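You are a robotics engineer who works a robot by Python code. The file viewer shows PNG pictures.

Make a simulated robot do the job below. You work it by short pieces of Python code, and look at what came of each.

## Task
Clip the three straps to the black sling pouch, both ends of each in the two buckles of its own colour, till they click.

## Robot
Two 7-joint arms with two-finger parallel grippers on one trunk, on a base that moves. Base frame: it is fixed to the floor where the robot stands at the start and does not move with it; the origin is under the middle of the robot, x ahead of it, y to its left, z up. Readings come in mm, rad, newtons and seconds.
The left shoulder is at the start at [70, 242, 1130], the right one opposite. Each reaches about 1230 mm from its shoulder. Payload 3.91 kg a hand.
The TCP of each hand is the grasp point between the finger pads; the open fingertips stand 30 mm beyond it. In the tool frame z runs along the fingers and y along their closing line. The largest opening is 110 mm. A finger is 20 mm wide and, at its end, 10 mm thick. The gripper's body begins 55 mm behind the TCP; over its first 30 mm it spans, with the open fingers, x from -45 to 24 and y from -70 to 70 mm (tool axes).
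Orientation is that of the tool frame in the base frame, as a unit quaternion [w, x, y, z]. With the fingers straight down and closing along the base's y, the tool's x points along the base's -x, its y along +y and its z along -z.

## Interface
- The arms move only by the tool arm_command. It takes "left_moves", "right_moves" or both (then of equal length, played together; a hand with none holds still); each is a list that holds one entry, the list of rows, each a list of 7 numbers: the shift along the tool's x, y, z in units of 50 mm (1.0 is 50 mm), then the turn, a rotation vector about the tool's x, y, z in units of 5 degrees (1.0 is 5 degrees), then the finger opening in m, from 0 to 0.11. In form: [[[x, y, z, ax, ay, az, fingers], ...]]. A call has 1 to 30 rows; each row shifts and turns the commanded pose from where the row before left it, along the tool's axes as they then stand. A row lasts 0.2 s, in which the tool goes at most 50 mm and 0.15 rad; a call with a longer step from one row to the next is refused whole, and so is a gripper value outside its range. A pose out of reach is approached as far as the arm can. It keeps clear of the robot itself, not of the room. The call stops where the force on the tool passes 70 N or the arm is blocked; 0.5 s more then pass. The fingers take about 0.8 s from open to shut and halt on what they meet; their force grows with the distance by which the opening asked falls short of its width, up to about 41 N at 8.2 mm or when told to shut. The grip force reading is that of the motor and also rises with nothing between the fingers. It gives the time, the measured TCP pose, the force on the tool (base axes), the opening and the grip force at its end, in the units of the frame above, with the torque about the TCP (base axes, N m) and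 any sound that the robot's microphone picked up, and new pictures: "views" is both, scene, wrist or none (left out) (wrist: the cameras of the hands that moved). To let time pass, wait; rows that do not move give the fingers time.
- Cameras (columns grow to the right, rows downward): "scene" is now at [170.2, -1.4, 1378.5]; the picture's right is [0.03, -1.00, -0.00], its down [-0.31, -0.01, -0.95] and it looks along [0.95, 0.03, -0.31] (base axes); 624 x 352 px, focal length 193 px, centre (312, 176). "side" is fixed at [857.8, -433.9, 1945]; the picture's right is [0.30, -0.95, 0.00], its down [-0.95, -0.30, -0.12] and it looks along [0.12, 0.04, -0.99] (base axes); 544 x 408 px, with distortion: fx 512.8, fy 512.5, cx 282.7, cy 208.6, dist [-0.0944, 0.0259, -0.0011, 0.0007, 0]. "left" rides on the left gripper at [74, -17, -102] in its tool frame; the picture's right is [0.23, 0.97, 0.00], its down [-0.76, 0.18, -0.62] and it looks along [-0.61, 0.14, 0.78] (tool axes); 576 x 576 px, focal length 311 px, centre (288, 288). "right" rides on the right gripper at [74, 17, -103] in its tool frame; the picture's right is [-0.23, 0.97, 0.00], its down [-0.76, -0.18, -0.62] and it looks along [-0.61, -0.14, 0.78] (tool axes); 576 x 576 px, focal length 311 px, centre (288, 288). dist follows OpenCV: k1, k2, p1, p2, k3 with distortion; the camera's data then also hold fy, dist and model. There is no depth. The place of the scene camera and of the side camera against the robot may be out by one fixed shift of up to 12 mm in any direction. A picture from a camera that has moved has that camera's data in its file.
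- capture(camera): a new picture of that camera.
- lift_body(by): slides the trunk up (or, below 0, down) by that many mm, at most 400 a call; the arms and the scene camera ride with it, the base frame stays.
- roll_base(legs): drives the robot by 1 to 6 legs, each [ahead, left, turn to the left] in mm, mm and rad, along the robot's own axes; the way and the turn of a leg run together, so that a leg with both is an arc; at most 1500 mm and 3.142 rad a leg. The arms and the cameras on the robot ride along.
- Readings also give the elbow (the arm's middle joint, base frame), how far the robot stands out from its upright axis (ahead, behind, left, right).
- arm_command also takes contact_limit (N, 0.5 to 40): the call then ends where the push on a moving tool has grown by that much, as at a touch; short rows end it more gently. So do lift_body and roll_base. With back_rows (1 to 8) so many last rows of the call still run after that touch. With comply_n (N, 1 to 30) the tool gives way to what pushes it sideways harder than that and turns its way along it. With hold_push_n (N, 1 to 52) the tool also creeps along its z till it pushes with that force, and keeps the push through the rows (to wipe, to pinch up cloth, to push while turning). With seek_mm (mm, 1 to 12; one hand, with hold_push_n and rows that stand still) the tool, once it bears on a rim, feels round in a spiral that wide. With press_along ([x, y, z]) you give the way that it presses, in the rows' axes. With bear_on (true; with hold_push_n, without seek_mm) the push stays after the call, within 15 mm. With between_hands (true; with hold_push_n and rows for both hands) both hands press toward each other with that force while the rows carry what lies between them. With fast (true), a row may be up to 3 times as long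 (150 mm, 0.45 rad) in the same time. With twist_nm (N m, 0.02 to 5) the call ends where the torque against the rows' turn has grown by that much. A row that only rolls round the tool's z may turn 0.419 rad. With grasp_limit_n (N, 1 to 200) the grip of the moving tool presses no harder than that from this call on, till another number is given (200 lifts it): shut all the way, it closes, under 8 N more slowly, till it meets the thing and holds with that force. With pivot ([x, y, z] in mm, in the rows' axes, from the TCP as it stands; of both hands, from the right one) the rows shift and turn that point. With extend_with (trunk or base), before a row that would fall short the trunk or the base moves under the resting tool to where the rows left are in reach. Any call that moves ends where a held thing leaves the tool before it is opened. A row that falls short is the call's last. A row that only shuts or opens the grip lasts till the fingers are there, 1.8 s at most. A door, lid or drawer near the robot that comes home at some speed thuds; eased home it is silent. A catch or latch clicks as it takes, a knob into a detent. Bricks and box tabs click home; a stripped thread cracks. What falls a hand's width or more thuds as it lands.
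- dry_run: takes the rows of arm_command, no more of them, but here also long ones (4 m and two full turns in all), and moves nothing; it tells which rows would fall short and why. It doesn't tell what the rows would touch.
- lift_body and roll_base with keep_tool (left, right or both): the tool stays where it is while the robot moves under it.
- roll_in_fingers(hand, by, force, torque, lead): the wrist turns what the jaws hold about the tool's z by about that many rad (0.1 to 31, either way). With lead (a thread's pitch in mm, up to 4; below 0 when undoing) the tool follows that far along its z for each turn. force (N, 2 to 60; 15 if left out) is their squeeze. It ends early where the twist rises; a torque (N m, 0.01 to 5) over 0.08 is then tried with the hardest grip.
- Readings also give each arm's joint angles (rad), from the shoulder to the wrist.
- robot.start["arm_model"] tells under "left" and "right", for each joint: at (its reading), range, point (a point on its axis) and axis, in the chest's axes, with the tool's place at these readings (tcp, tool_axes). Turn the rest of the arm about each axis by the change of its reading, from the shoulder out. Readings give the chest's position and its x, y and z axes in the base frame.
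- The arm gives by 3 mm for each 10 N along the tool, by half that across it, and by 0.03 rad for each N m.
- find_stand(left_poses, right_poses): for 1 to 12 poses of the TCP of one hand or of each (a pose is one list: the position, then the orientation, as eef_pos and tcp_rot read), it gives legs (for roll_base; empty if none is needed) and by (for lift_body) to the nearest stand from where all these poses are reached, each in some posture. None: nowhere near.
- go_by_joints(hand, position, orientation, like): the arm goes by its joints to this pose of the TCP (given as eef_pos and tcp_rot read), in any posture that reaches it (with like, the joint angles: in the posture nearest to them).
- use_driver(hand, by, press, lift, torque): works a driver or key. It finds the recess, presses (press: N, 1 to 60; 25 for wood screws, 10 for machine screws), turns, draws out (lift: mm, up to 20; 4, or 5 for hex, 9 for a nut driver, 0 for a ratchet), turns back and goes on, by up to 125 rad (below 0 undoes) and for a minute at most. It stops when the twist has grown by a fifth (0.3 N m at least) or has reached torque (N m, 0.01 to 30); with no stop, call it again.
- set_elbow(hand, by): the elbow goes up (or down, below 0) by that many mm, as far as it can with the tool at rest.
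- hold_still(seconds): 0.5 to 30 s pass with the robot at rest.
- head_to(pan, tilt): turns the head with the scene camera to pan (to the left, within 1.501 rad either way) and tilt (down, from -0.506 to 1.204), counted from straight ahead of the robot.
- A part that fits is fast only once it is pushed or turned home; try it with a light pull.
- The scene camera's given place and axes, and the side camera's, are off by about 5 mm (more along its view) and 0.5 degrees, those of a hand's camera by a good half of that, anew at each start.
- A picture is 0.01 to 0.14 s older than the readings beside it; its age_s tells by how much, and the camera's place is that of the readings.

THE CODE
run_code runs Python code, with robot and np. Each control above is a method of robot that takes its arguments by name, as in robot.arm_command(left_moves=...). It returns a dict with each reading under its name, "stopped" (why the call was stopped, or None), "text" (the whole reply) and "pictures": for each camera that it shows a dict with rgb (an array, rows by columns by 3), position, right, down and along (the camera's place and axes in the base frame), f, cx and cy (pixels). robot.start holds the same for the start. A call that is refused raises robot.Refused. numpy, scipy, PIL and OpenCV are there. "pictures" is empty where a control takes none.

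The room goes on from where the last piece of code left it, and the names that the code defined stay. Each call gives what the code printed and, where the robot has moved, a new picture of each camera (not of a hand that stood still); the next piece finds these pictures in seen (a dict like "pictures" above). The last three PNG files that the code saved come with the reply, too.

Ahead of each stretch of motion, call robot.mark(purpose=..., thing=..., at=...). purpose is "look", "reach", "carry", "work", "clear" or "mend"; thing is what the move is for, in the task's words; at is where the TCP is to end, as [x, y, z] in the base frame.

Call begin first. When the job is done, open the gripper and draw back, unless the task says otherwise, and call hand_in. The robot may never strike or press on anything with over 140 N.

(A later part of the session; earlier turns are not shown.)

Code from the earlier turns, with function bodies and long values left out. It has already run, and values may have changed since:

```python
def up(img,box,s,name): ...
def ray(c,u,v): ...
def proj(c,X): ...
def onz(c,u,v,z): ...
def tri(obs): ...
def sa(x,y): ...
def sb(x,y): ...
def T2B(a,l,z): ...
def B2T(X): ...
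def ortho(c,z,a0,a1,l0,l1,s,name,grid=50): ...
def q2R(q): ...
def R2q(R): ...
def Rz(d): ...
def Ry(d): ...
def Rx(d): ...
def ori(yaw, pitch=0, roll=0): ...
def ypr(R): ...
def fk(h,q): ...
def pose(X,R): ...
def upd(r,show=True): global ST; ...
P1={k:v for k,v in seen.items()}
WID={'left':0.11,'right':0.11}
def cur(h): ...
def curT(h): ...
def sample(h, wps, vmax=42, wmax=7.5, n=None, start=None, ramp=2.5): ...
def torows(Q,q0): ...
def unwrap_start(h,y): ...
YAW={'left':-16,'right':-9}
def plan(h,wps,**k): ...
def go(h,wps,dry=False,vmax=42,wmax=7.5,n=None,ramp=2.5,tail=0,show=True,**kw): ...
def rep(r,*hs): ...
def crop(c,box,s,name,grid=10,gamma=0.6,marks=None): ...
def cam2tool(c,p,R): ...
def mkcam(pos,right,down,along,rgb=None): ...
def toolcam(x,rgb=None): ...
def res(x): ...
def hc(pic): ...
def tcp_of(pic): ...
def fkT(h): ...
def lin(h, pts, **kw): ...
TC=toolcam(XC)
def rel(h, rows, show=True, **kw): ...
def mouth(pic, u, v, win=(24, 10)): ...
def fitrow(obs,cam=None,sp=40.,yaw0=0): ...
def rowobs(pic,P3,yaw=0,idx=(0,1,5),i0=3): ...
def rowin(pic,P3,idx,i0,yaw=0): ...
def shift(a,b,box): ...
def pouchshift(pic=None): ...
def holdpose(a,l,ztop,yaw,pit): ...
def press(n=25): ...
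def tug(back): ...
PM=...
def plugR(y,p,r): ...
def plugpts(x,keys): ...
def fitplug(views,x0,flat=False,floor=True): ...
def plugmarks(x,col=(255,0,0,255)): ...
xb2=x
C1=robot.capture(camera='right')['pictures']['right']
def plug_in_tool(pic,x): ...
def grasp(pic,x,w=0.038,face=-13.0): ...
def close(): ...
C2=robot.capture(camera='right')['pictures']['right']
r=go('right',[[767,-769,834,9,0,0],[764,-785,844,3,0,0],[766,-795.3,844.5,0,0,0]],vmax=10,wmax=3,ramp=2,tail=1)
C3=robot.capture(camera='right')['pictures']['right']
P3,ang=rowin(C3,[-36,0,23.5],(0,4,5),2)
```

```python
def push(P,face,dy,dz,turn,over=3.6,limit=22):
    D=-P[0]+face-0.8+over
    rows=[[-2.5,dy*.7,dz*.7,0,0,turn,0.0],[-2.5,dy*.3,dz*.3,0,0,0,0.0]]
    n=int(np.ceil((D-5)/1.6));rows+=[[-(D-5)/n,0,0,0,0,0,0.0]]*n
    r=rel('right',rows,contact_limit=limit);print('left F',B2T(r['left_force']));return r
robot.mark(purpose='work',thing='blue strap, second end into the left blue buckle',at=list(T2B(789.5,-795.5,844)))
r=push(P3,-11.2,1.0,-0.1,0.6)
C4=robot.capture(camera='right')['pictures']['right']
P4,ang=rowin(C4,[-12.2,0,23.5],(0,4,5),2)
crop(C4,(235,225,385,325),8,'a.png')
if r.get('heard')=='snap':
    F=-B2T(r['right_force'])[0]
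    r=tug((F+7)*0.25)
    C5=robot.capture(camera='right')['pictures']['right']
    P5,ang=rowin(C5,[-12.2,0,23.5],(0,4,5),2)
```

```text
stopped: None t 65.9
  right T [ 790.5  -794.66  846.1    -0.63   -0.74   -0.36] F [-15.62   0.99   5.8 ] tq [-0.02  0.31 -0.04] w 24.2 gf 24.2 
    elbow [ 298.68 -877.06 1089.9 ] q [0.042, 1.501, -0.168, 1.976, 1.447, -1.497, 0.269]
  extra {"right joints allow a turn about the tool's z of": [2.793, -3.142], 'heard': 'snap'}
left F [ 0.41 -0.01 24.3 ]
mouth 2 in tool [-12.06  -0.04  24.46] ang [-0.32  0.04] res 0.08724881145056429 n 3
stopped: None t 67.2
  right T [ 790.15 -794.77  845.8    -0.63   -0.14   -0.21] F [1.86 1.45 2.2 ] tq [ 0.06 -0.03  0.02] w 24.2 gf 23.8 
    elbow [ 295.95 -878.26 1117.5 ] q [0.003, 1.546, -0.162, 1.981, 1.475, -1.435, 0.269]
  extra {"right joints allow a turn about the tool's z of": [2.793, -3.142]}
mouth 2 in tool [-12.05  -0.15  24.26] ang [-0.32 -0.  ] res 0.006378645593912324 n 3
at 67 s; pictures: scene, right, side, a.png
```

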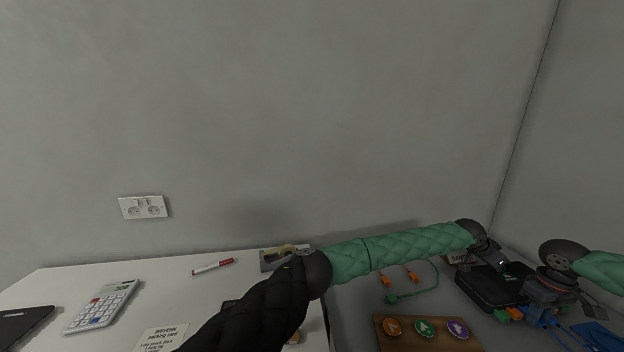

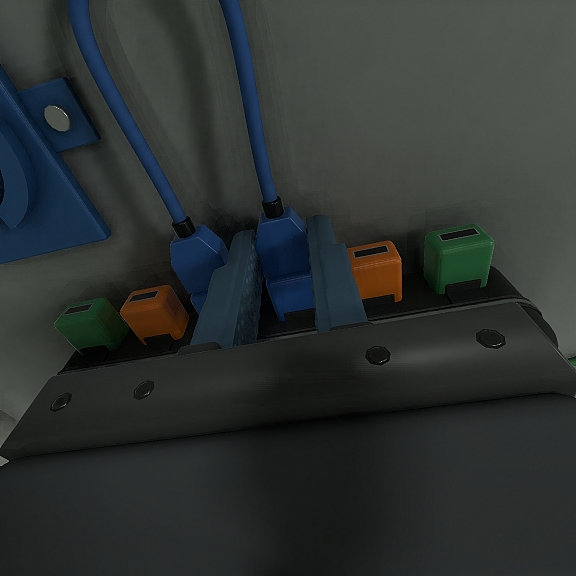

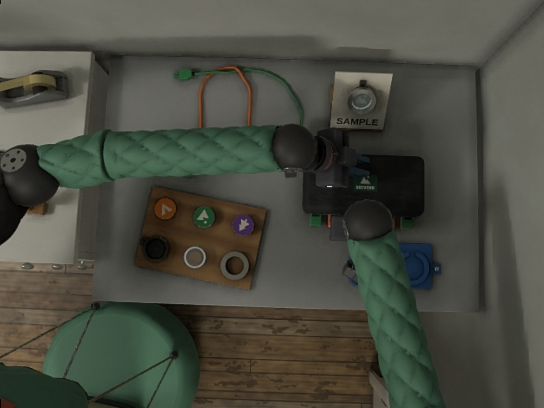

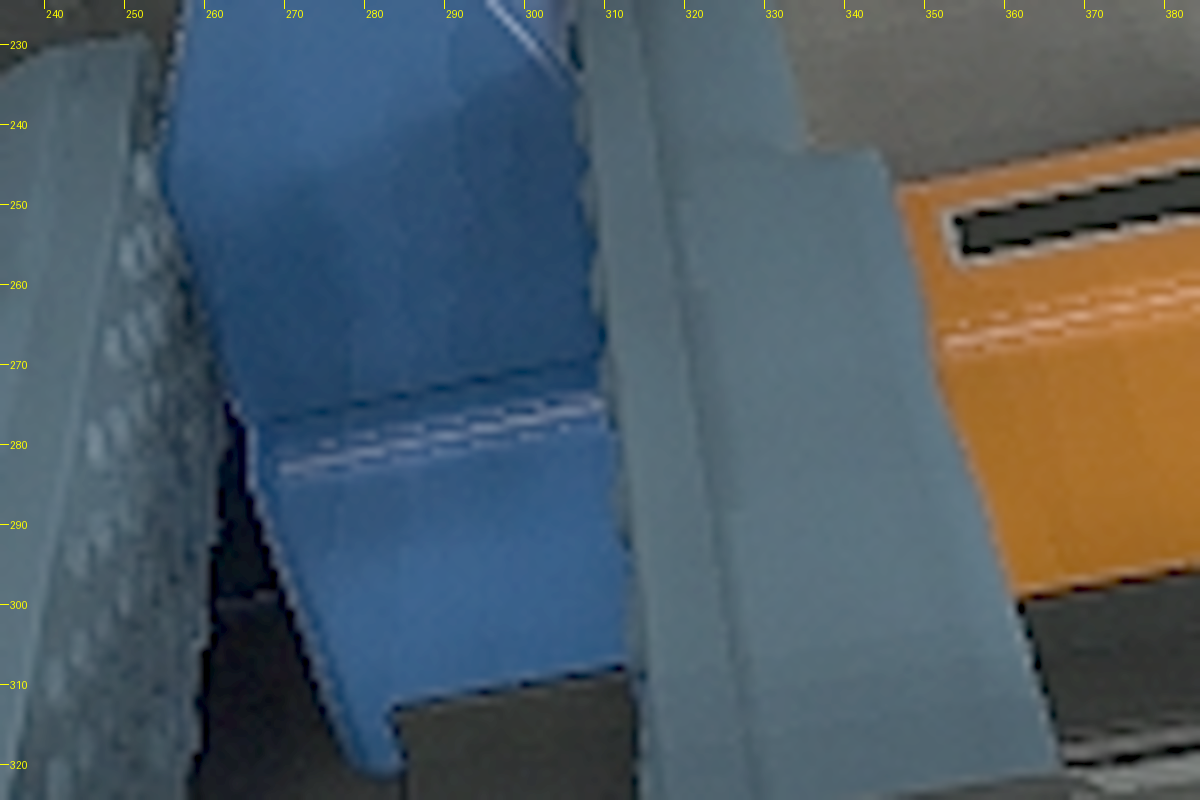

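```python
r=tug(1.6)
C6=robot.capture(camera='right')['pictures']['right']
P6,ang=rowin(C6,[-12.2,0,23.5],(0,4,5),2)
p,R=tcp_of(C6);print('mouth2',B2T(p+R@P6))
c1=hc(P1['right'])
crop(c1,(355,225,425,295),12,'a.png',grid=5)
for n,p in [('face',(394,426)),('rear',(395,370))]: print(n,B2T(onz(*sa(*p),812)))
def both(wl,wr,dry=False,nl=None,nr=None,kl={},kr={},delay_l=0,delay_r=0,**kw):
    rl,Ql=plan('left',wl,n=nl,**kl);rr,Qr=plan('right',wr,n=nr,**kr)
    rl=[[0,0,0,0,0,0,WID['left']]]*delay_l+rl;rr=[[0,0,0,0,0,0,WID['right']]]*delay_r+rr
    N=max(len(rl),len(rr));print('rows',len(rl),len(rr))
    rl+=[[0,0,0,0,0,0,rl[-1][6]]]*(N-len(rl));rr+=[[0,0,0,0,0,0,rr[-1][6]]]*(N-len(rr))
    if dry: print(robot.dry_run(left_moves=[rl],right_moves=[rr])['text']);return
    r=robot.arm_command(left_moves=[rl],right_moves=[rr],**kw);upd(r,False)
    WID['left']=rl[-1][6];WID['right']=rr[-1][6]
    for h,Q in(('left',Ql),('right',Qr)): YAW[h]=unwrap_start(h,Q[-1][3] if not r['stopped'] else (YAW[h]+Q[-1][3])/2)[3]
    rep(r,'left','right');return r
PARK=[880,-270,1020,-80,40,0,0.016]
wl=[[924,-785,925,-90,45,0,0.016],[915,-680,975,-90,45,0],PARK]
wr=[[789,-795,885,0,0,0,0.031],[812,-768,945,35,0,0,0.036],[935,-625,952,135,0,0,0.042],[994,-563,885,180,0,0,0.042]]
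WID['right']=0.031
both(wl,wr,dry=True,kr=dict(vmax=30,wmax=8.2,ramp=2))
WID['right']=0.0
```

```text
stopped: None t 67.9
  right T [ 789.96 -794.72  845.7    -0.63    0.21   -0.14] F [7.53 0.16 3.  ] tq [ 0.02 -0.19 -0.01] w 24.2 gf 23.7 
    elbow [ 297.51 -881.2  1118.5 ] q [-0.005, 1.559, -0.162, 1.983, 1.482, -1.417, 0.271]
  extra {"right joints allow a turn about the tool's z of": [2.793, -3.142]}
mouth 2 in tool [-12.13  -0.13  24.23] ang [-0.33 -0.03] res 0.0461882341024591 n 3
mouth2 [ 803.03 -795.65  820.66]
face [ 985.18 -564.78  812.  ]
rear [1017.8  -564.09  812.  ]
rows 16 26
every row is in reach
at 68 s; pictures: scene, side, a.png
```

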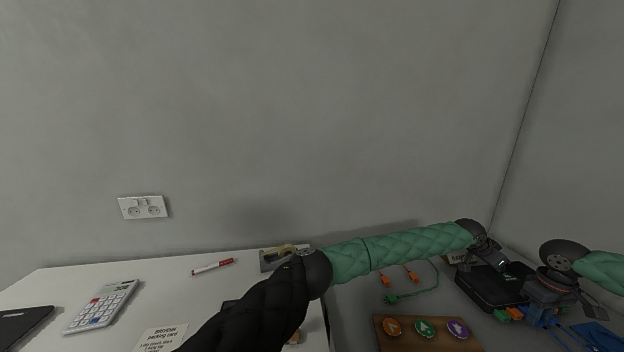

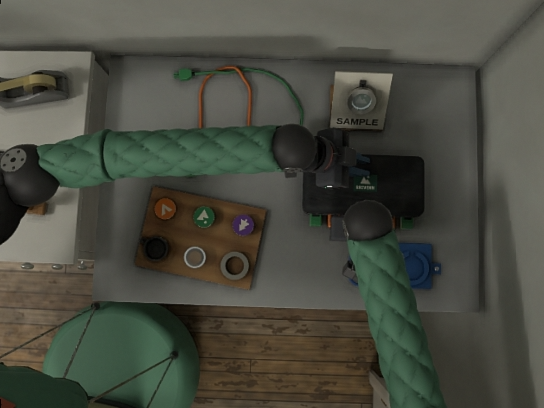

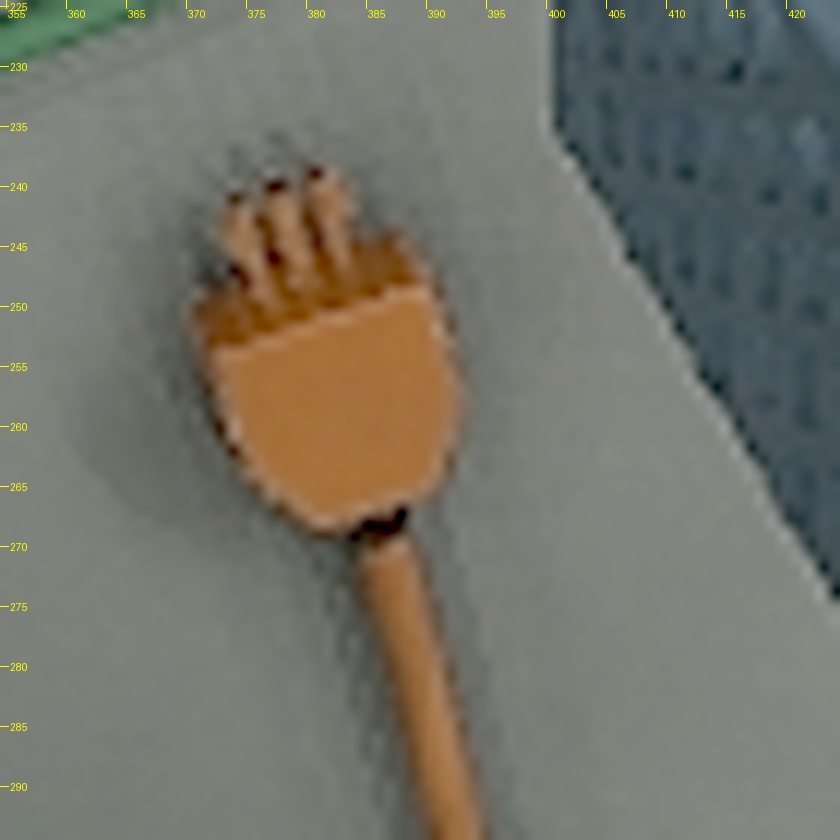

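```python
xo1=fitplug([(c1,dict(FL=(372.5,253.8),FR=(390,248.7),RL=(380.5,268.3),RR=(390,266)))],[980,-563,806,180,0,0],flat=True)
robot.mark(purpose='clear',thing='blue strap',at=list(T2B(789,-795,885)))
r=rel('right',[[-1.5,0,0,0,0,0,0.031],[0,0,0,0,0,0,0.031]],show=False)
robot.mark(purpose='reach',thing='orange strap, first end',at=list(T2B(xo1[0]+13,xo1[1],830)))
wr=[[789,-795,885,0,0,0,0.031],[812,-768,945,35,0,0,0.036],[935,-625,952,135,0,0,0.042],[xo1[0]+13,xo1[1],862,180,0,0,0.042]]
r=both(wl,wr,kr=dict(vmax=30,wmax=8.2,ramp=2))
```

```text
plug face [ 982.75 -562.81  805.9   179.25   -0.02   -0.02] sd [0.48 0.44 0.3  1.2  0.3  0.3 ] rms px 0.19336765602987208
rows 16 26
stopped: None t 74.6
  left T [ 878.54 -272.71 1014.3   -79.99   39.37    0.14] F [-0.77  0.22 -0.1 ] tq [0.03 0.03 0.  ] w 16.6 gf 0.1 
    elbow [ 927.77  329.12 1049.5 ] q [1.375, 0.583, -1.283, 2.26, 1.265, -1.182, 0.436]
  right T [ 992.9  -563.44  862.   -179.82   -0.23    0.03] F [-0.8   0.12  0.1 ] tq [ 0.01 -0.03 -0.02] w 40.8 gf 0.0 
    elbow [ 559.78 -809.71  967.5 ] q [0.988, 0.976, -0.946, 1.876, 1.292, -1.772, -2.538]
  extra {"left joints allow a turn about the tool's z of": [3.491, -2.967], "right joints allow a turn about the tool's z of": [5.585, -0.349]}
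at 75 s; pictures: scene, right, left, side
```

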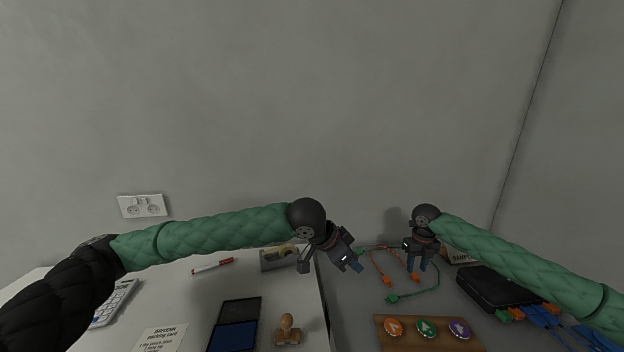

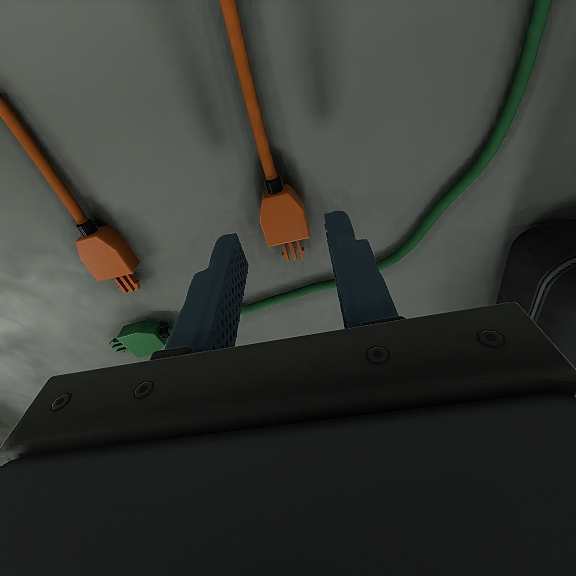

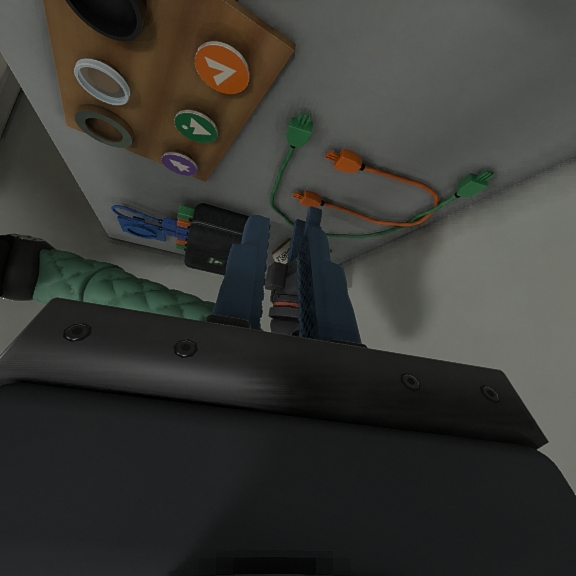

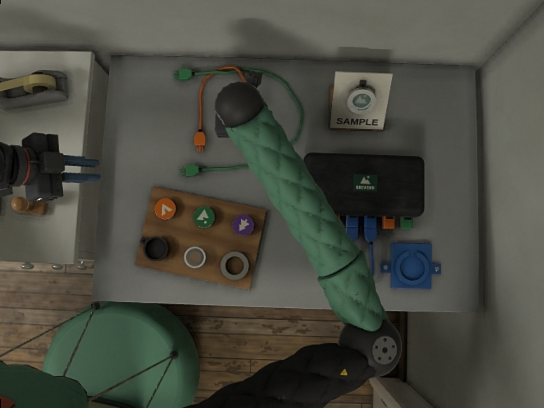

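```python
O1=seen['right'];L1=seen['left']
crop(hc(O1),(235,160,345,275),10,'a.png',marks=plugmarks(xo1))
crop(L1,(260,100,520,260),5,'b.png')
```

```text
at 75 s; pictures: a.png, b.png
```

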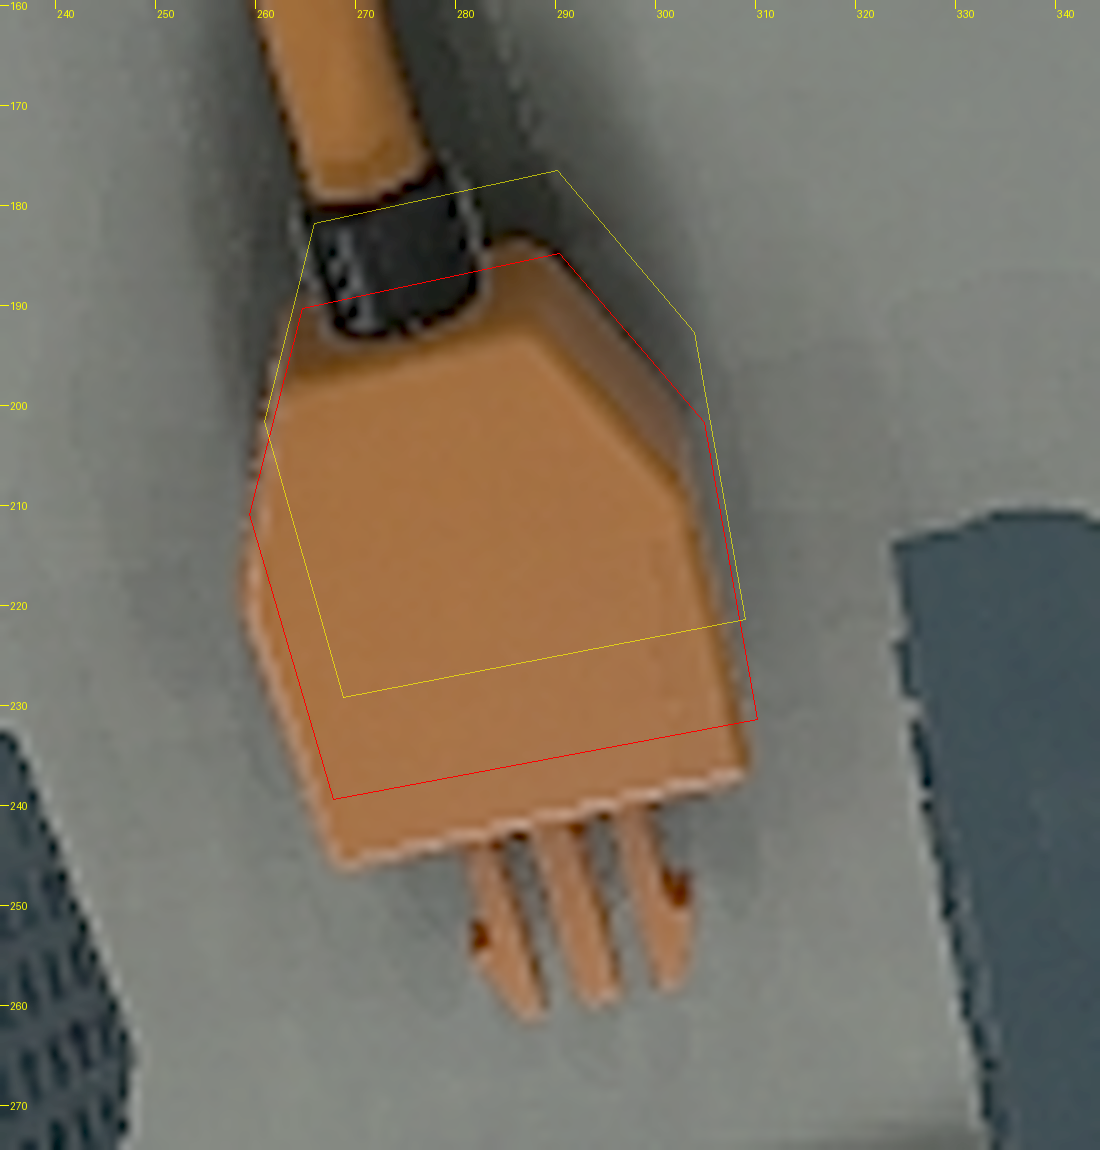

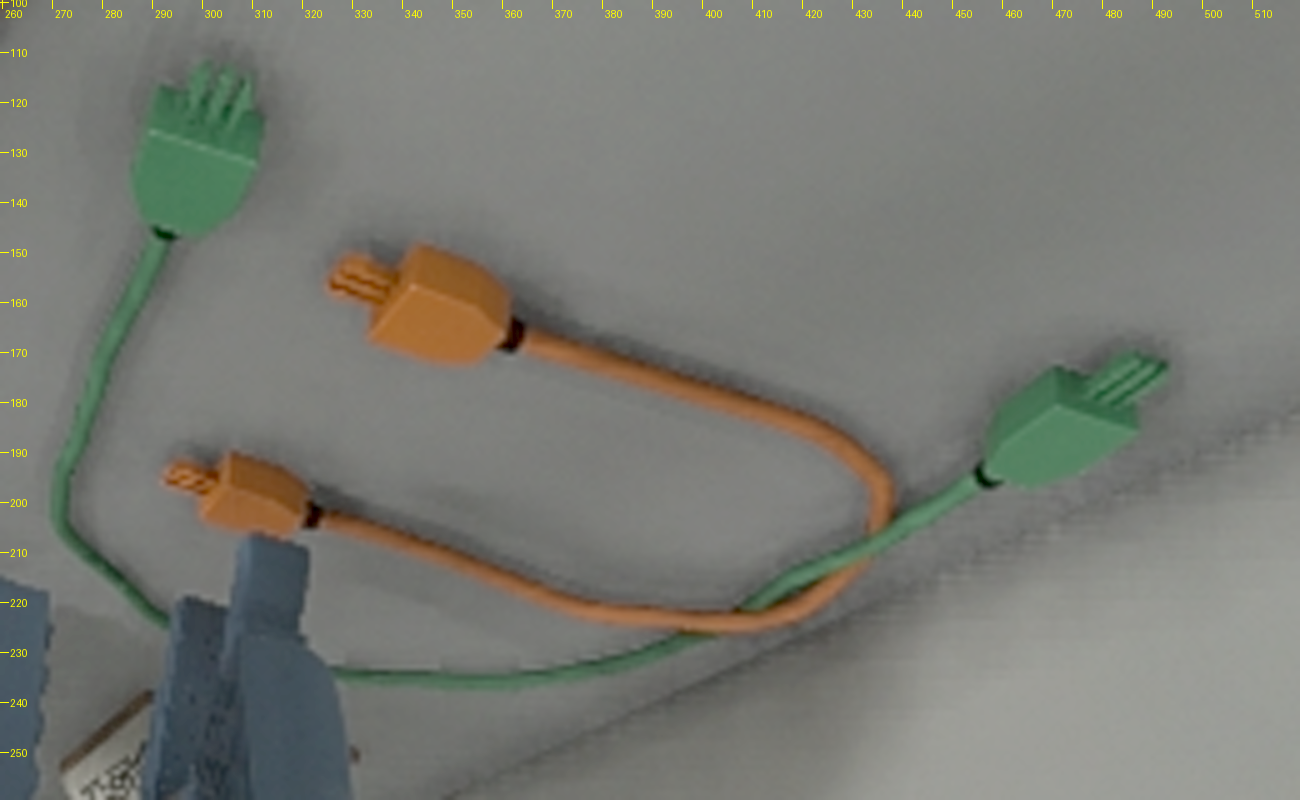

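```python
ob=dict(FR=(268.3,246.6),FL=(309.3,236.8),SR=(258.7,219),SL=(302.5,209.3),RR=(262.3,198.3),RL=(287.7,192.7),RLb=(287.3,183),SLb=(302.3,200))
o1=hc(O1)
x=fitplug([(o1,ob)],xo1)
xo1=fitplug([(o1,ob)],xo1,flat=True)
r=grasp(O1,xo1,w=0.040,face=-13.3)
if r['stopped'] and curT('right')[2]<833:
    r=close()
O2=robot.capture(camera='right')['pictures']['right']
crop(O2,(215,180,365,330),7,'a.png')
```

```text
plug face [ 979.06 -561.83  806.23  181.74    0.08    0.81] sd [0.41 0.22 0.85 0.49 0.99 1.01] rms px 0.45178781427938963
plug face [ 978.94 -561.7   805.94  181.54    0.01    0.06] sd [0.17 0.16 0.29 0.39 0.29 0.29] rms px 0.4380391966030434
face in tool [-12.7   -0.51  56.49] turn -1.1832507775252499 shift [ 0.6  -0.78] down 33.08757302047347
stopped: stopped in row 10 (right hand): the force on the tool changed by as much as was asked; the commanded pose now lies on the row's line, as far along as the tool got t 77.1
  right T [ 992.15 -563.53  829.5  -178.78    0.1    -0.13] F [-1.02  0.08 -0.6 ] tq [ 0.    0.01 -0.01] w 40.2 gf 0.2 
    elbow [ 555.73 -810.43  954.8 ] q [0.953, 0.974, -0.962, 1.862, 1.267, -1.73, -2.566]
  extra {"right joints allow a turn about the tool's z of": [5.585, -0.349], 'stopped in row 10 (right hand)': "the force on the tool changed by as much as was asked; the commanded pose now lies on the row's line, as far along as the tool got"}
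stopped: None t 79.0
  right T [ 995.9  -563.14  831.2  -178.89   -0.1     0.13] F [ 0.11 -1.07  0.3 ] tq [ 0.   -0.02 -0.03] w 23.8 gf 23.5 
    elbow [ 554.28 -808.57  955.  ] q [0.955, 0.974, -0.962, 1.862, 1.262, -1.731, -2.564]
  extra {"right joints allow a turn about the tool's z of": [5.585, -0.349]}
at 79 s; pictures: scene, right, side, a.png
```

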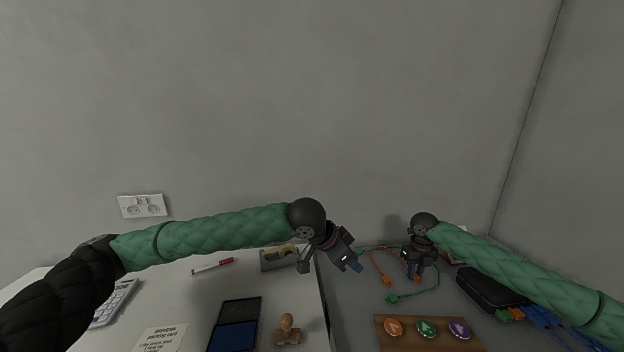

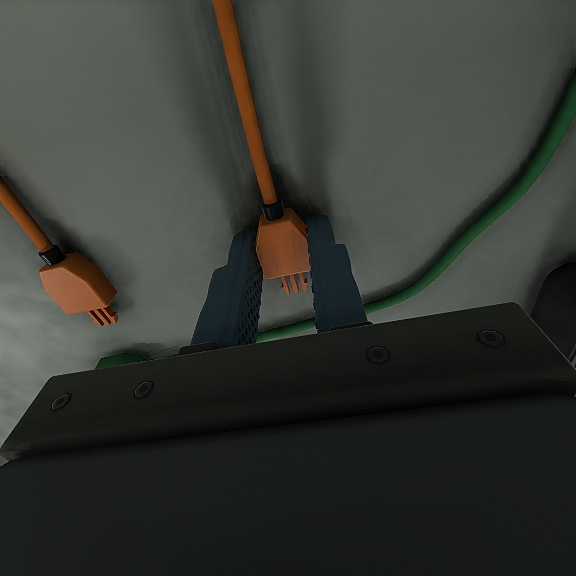

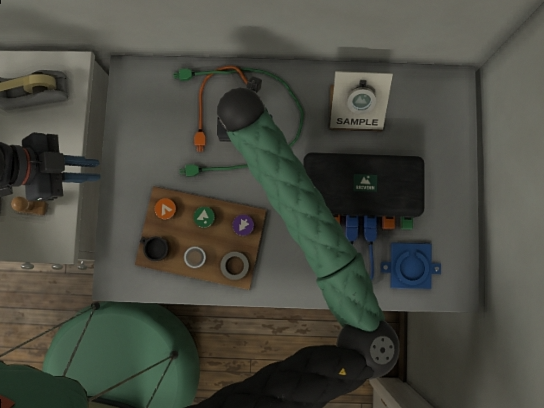

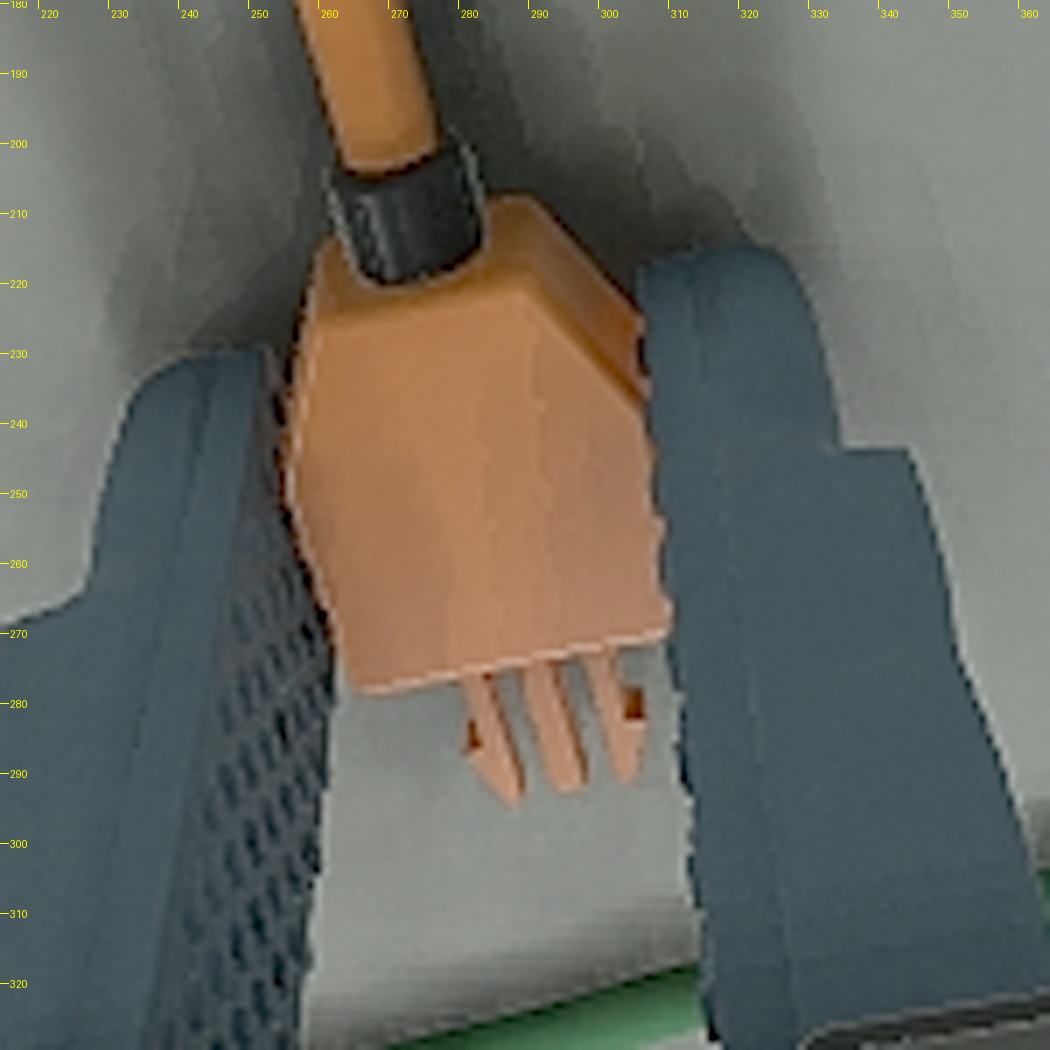

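```python
robot.mark(purpose='carry',thing='orange strap, first end',at=list(T2B(766,-756,845)))
r=go('right',[[997,-558,870,181,0,0,0.0],[1005,-515,1000,181,0,0]],vmax=14,ramp=3)
L2=robot.capture(camera='left')['pictures']['left']
crop(L2,(260,100,560,330),4,'a.png')
c=robot.capture(camera='scene')['pictures']['scene'];crop(c,(340,170,480,310),8,'b.png')
```

```text
stopped: None t 82.7
  right T [1003.06 -515.8   999.4  -178.78    0.02    0.11] F [-0.17  0.15  0.2 ] tq [-0.01  0.04 -0.02] w 23.8 gf 23.1 
    elbow [ 610.39 -810.83 1073.4 ] q [1.358, 0.958, -1.168, 1.892, 1.513, -1.82, -2.423]
  extra {"right joints allow a turn about the tool's z of": [5.411, -0.524]}
at 83 s; pictures: scene, right, side, a.png, b.png
```

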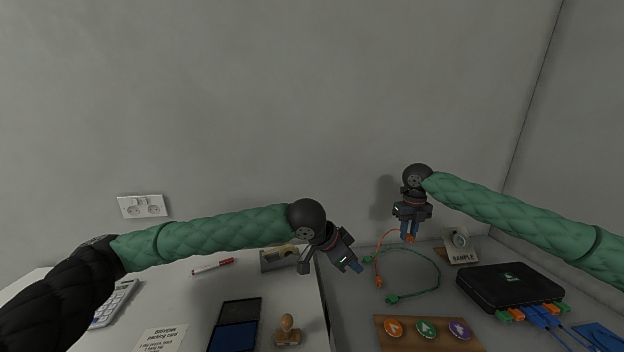

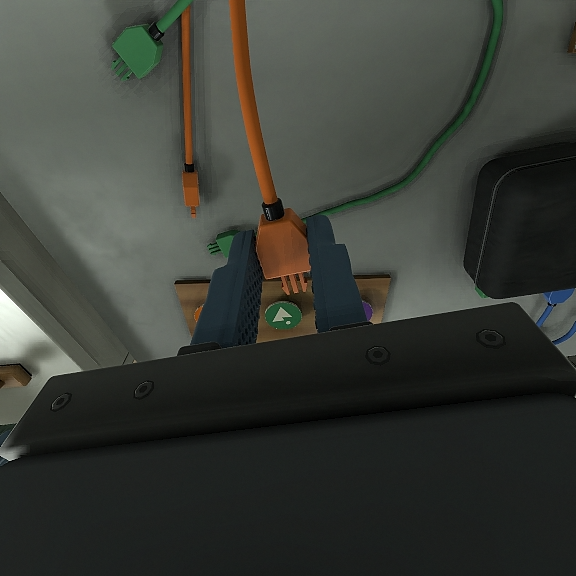

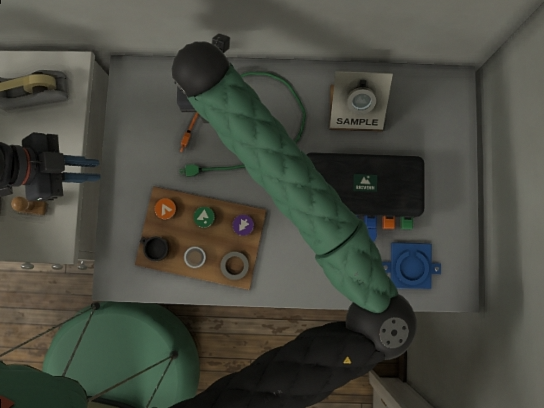

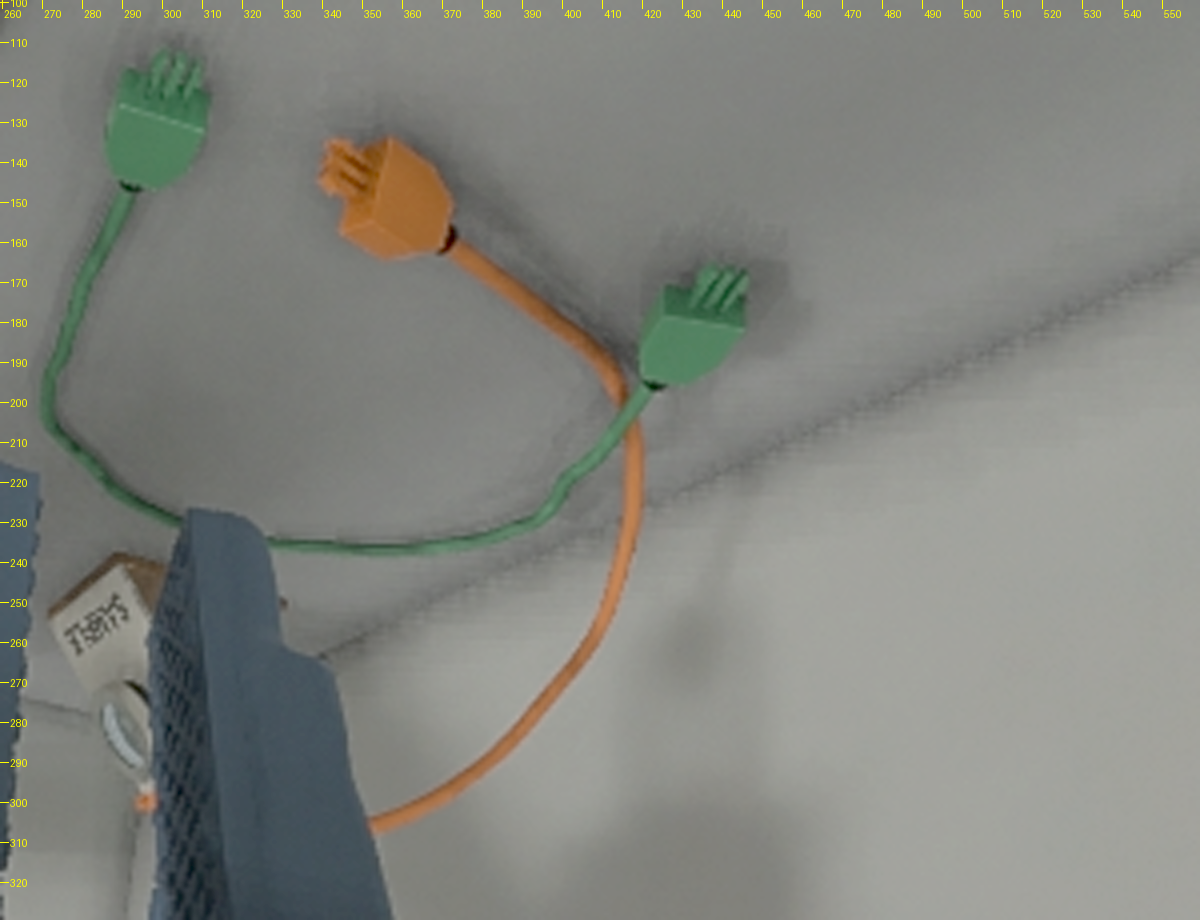

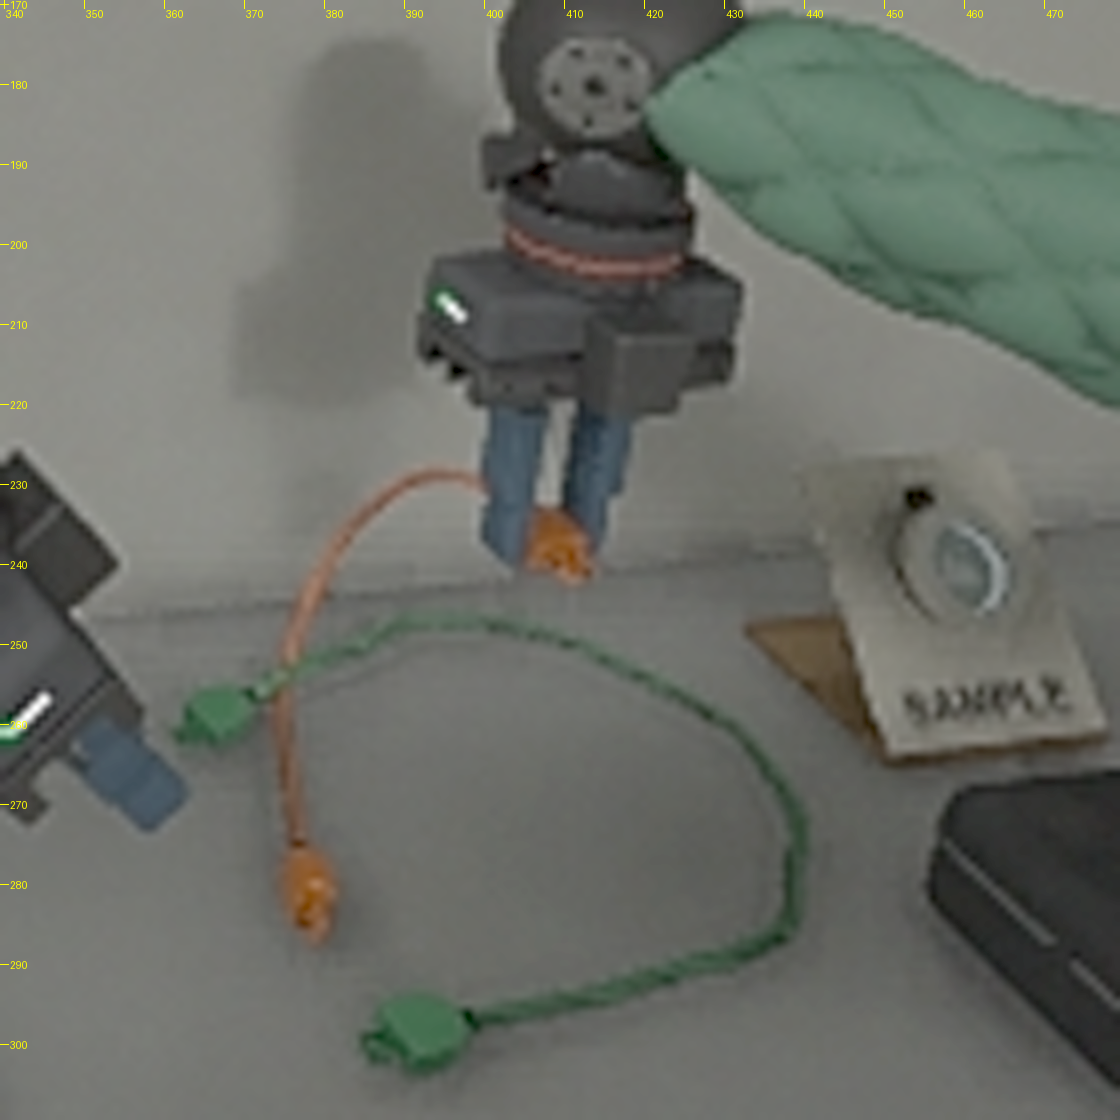

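```python
r=go('right',[[1020,-515,1090,181,0,0,0.0]],vmax=12,ramp=2.5)
L3=robot.capture(camera='left')['pictures']['left']
crop(L3,(260,100,560,330),4,'a.png')
c=robot.capture(camera='scene')['pictures']['scene'];crop(c,(340,170,480,310),8,'b.png')
```

```text
stopped: None t 85.9
  right T [1021.1  -513.74 1091.6  -178.78    0.02    0.11] F [0.42 0.4  0.1 ] tq [-0.02  0.05  0.02] w 23.8 gf 23.7 
    elbow [ 631.82 -801.2  1140.8 ] q [1.567, 0.927, -1.262, 1.813, 1.634, -1.864, -2.429]
  extra {"right joints allow a turn about the tool's z of": [5.411, -0.524]}
at 87 s; pictures: scene, right, side, a.png, b.png
```

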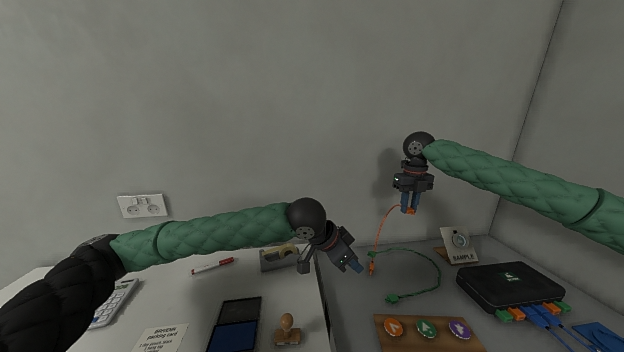

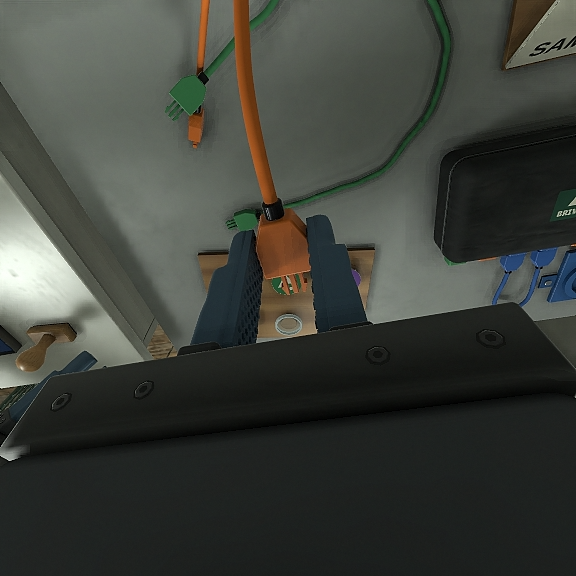

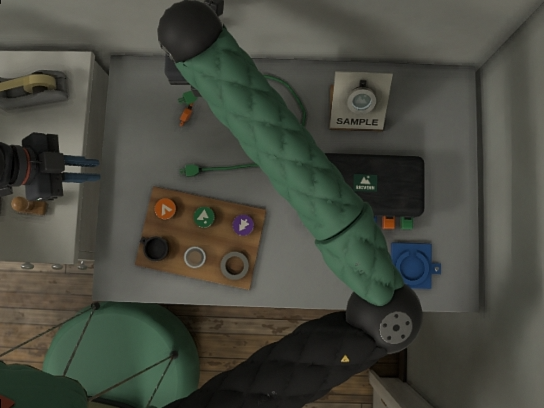

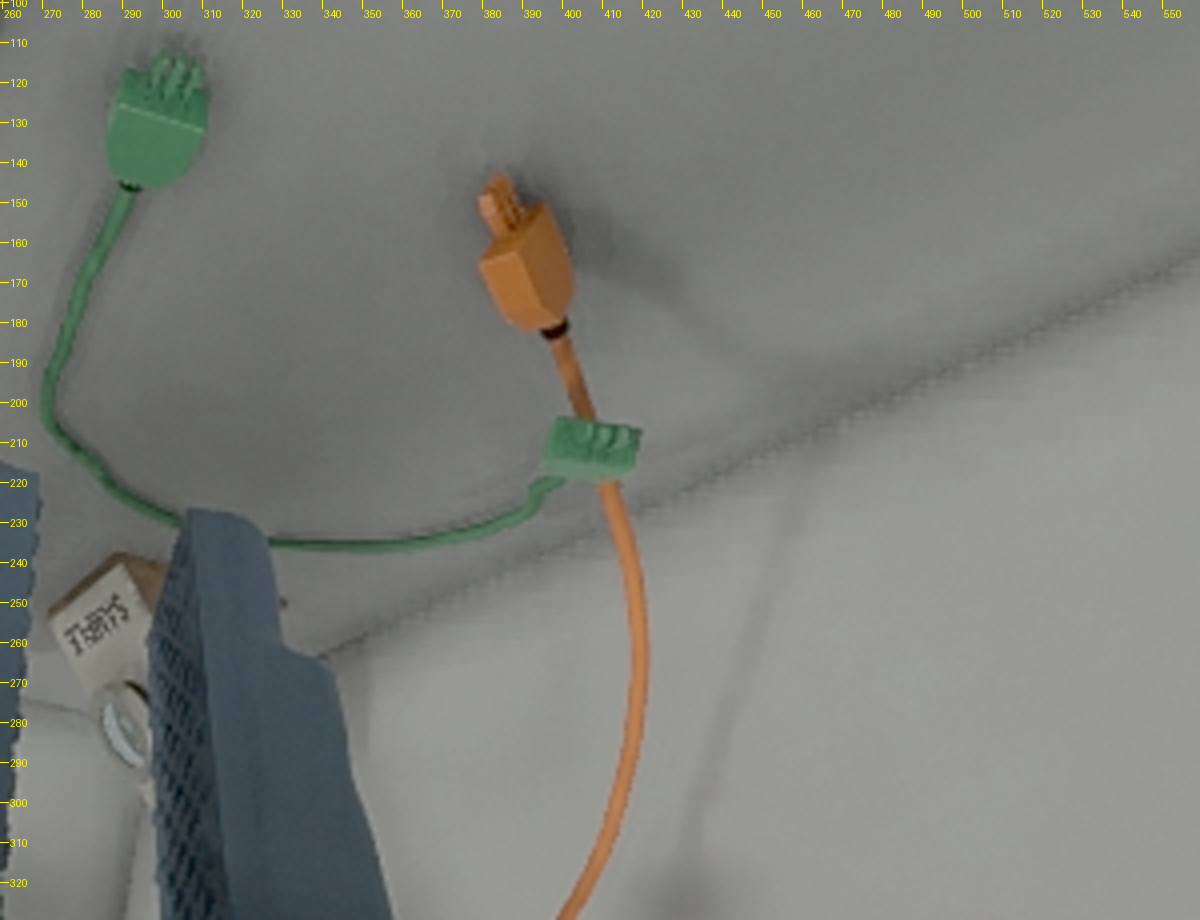

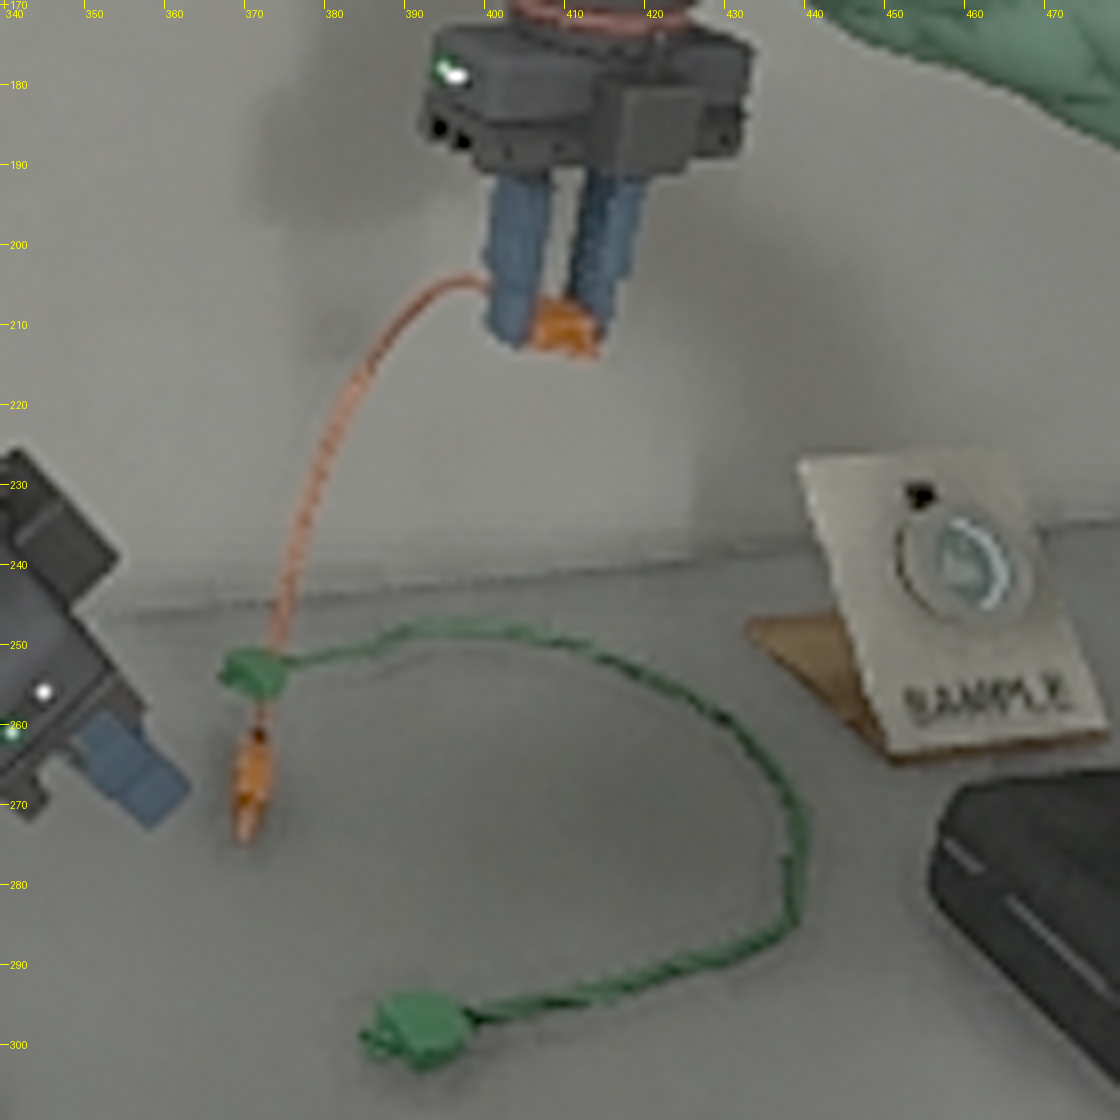

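```python
Rp=hc(seen['right']);Sc=seen['scene'];Sd=seen['side']
print('orange free plug',*[ (B2T(X),e) for X,e in [tri([(Rp,196,128),(L3,391,166)]),tri([(Rp,196,128),(L3,391,166),(Sd,186,115)])]])
print('orange tip',*[ (B2T(X),e) for X,e in [tri([(Rp,194,147),(L3,382,146)])]])
print('green plug',*[ (B2T(X),e) for X,e in [tri([(Rp,187,93),(L3,407,213)])]])
print('green tip',*[ (B2T(X),e) for X,e in [tri([(Rp,170,116),(L3,411,208)])]])
print('leg',*[ (B2T(X),e) for X,e in [tri([(Rp,206,10),(L3,418,250)])]])
crop(Rp,(140,0,290,160),7,'a.png')
```

```text
orange free plug (array([1036.33, -420.18,  818.54]), [5.2, 5.2]) (array([1041.69, -421.48,  820.97]), [3.4, 10.0, 9.7])
orange tip (array([1015.4 , -407.81,  808.55]), [6.5, 6.5])
green plug (array([1072.67, -435.07,  860.53]), [3.5, 3.5])
green tip (array([1059.66, -413.88,  867.25]), [2.9, 2.9])
leg (array([1122.89, -474.81,  882.76]), [0.6, 0.6])
at 87 s; pictures: a.png
```

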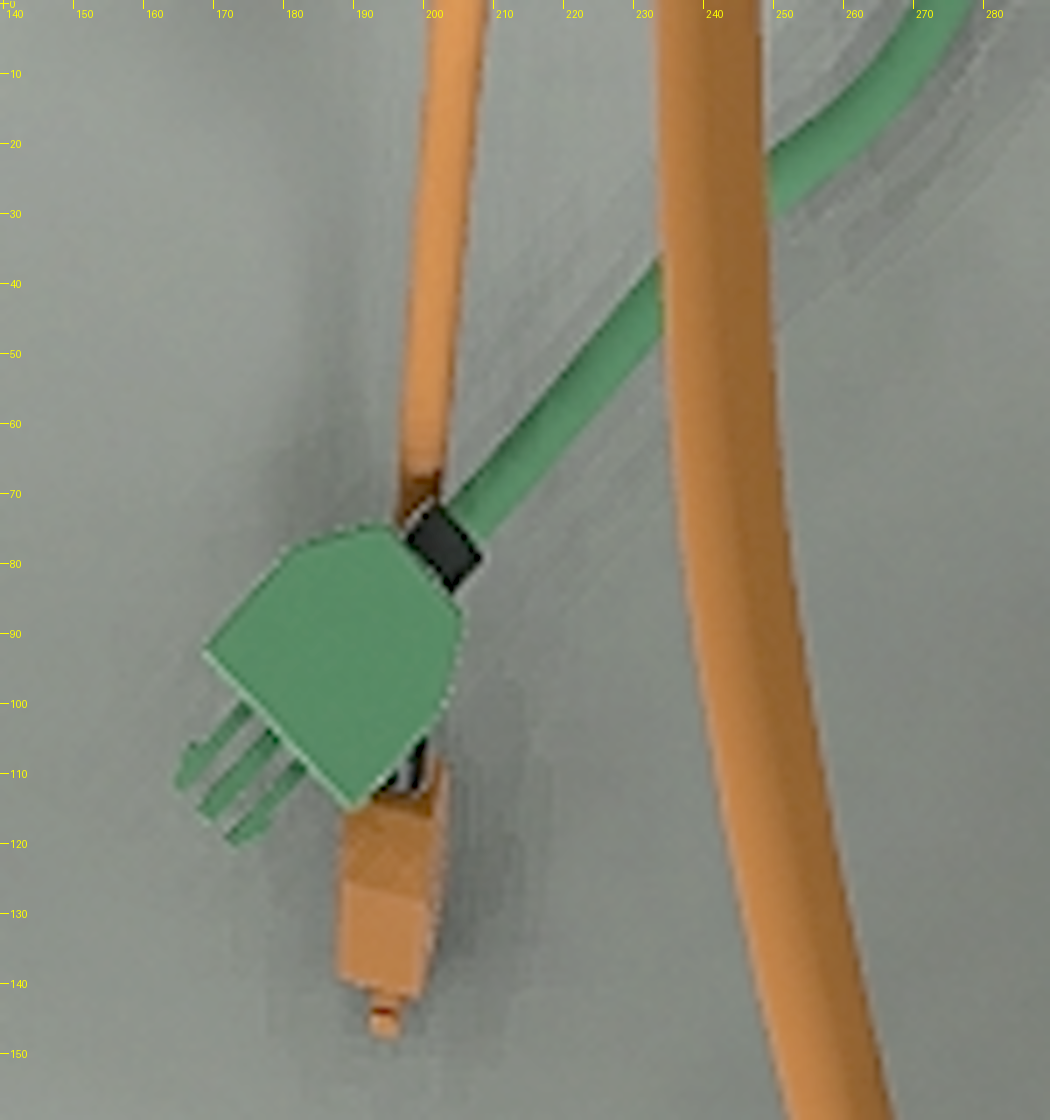

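```python
wp=[[1015,-456,1097,146,0,0,0.0],[1044,-393,1103,111,0,0]]
go('right',wp,dry=True,vmax=14,wmax=6)
r=go('right',wp,vmax=14,wmax=6,ramp=2.5)
L4=robot.capture(camera='left')['pictures']['left']
crop(L4,(260,70,560,330),4,'a.png')
c=robot.capture(camera='scene')['pictures']['scene'];crop(c,(330,170,470,310),8,'b.png')
```

```text
15 every row is in reach
stopped: None t 90.3
  right T [1045.12 -394.68 1101.7   110.87    0.41   -0.31] F [-0.36  0.21 -0.6 ] tq [-0.01  0.03 -0.03] w 23.8 gf 23.5 
    elbow [ 704.64 -748.44 1178.3 ] q [1.676, 0.761, -1.381, 1.794, 1.7, -1.796, -1.04]
  extra {"right joints allow a turn about the tool's z of": [4.014, -1.92]}
at 91 s; pictures: scene, right, side, a.png, b.png
```

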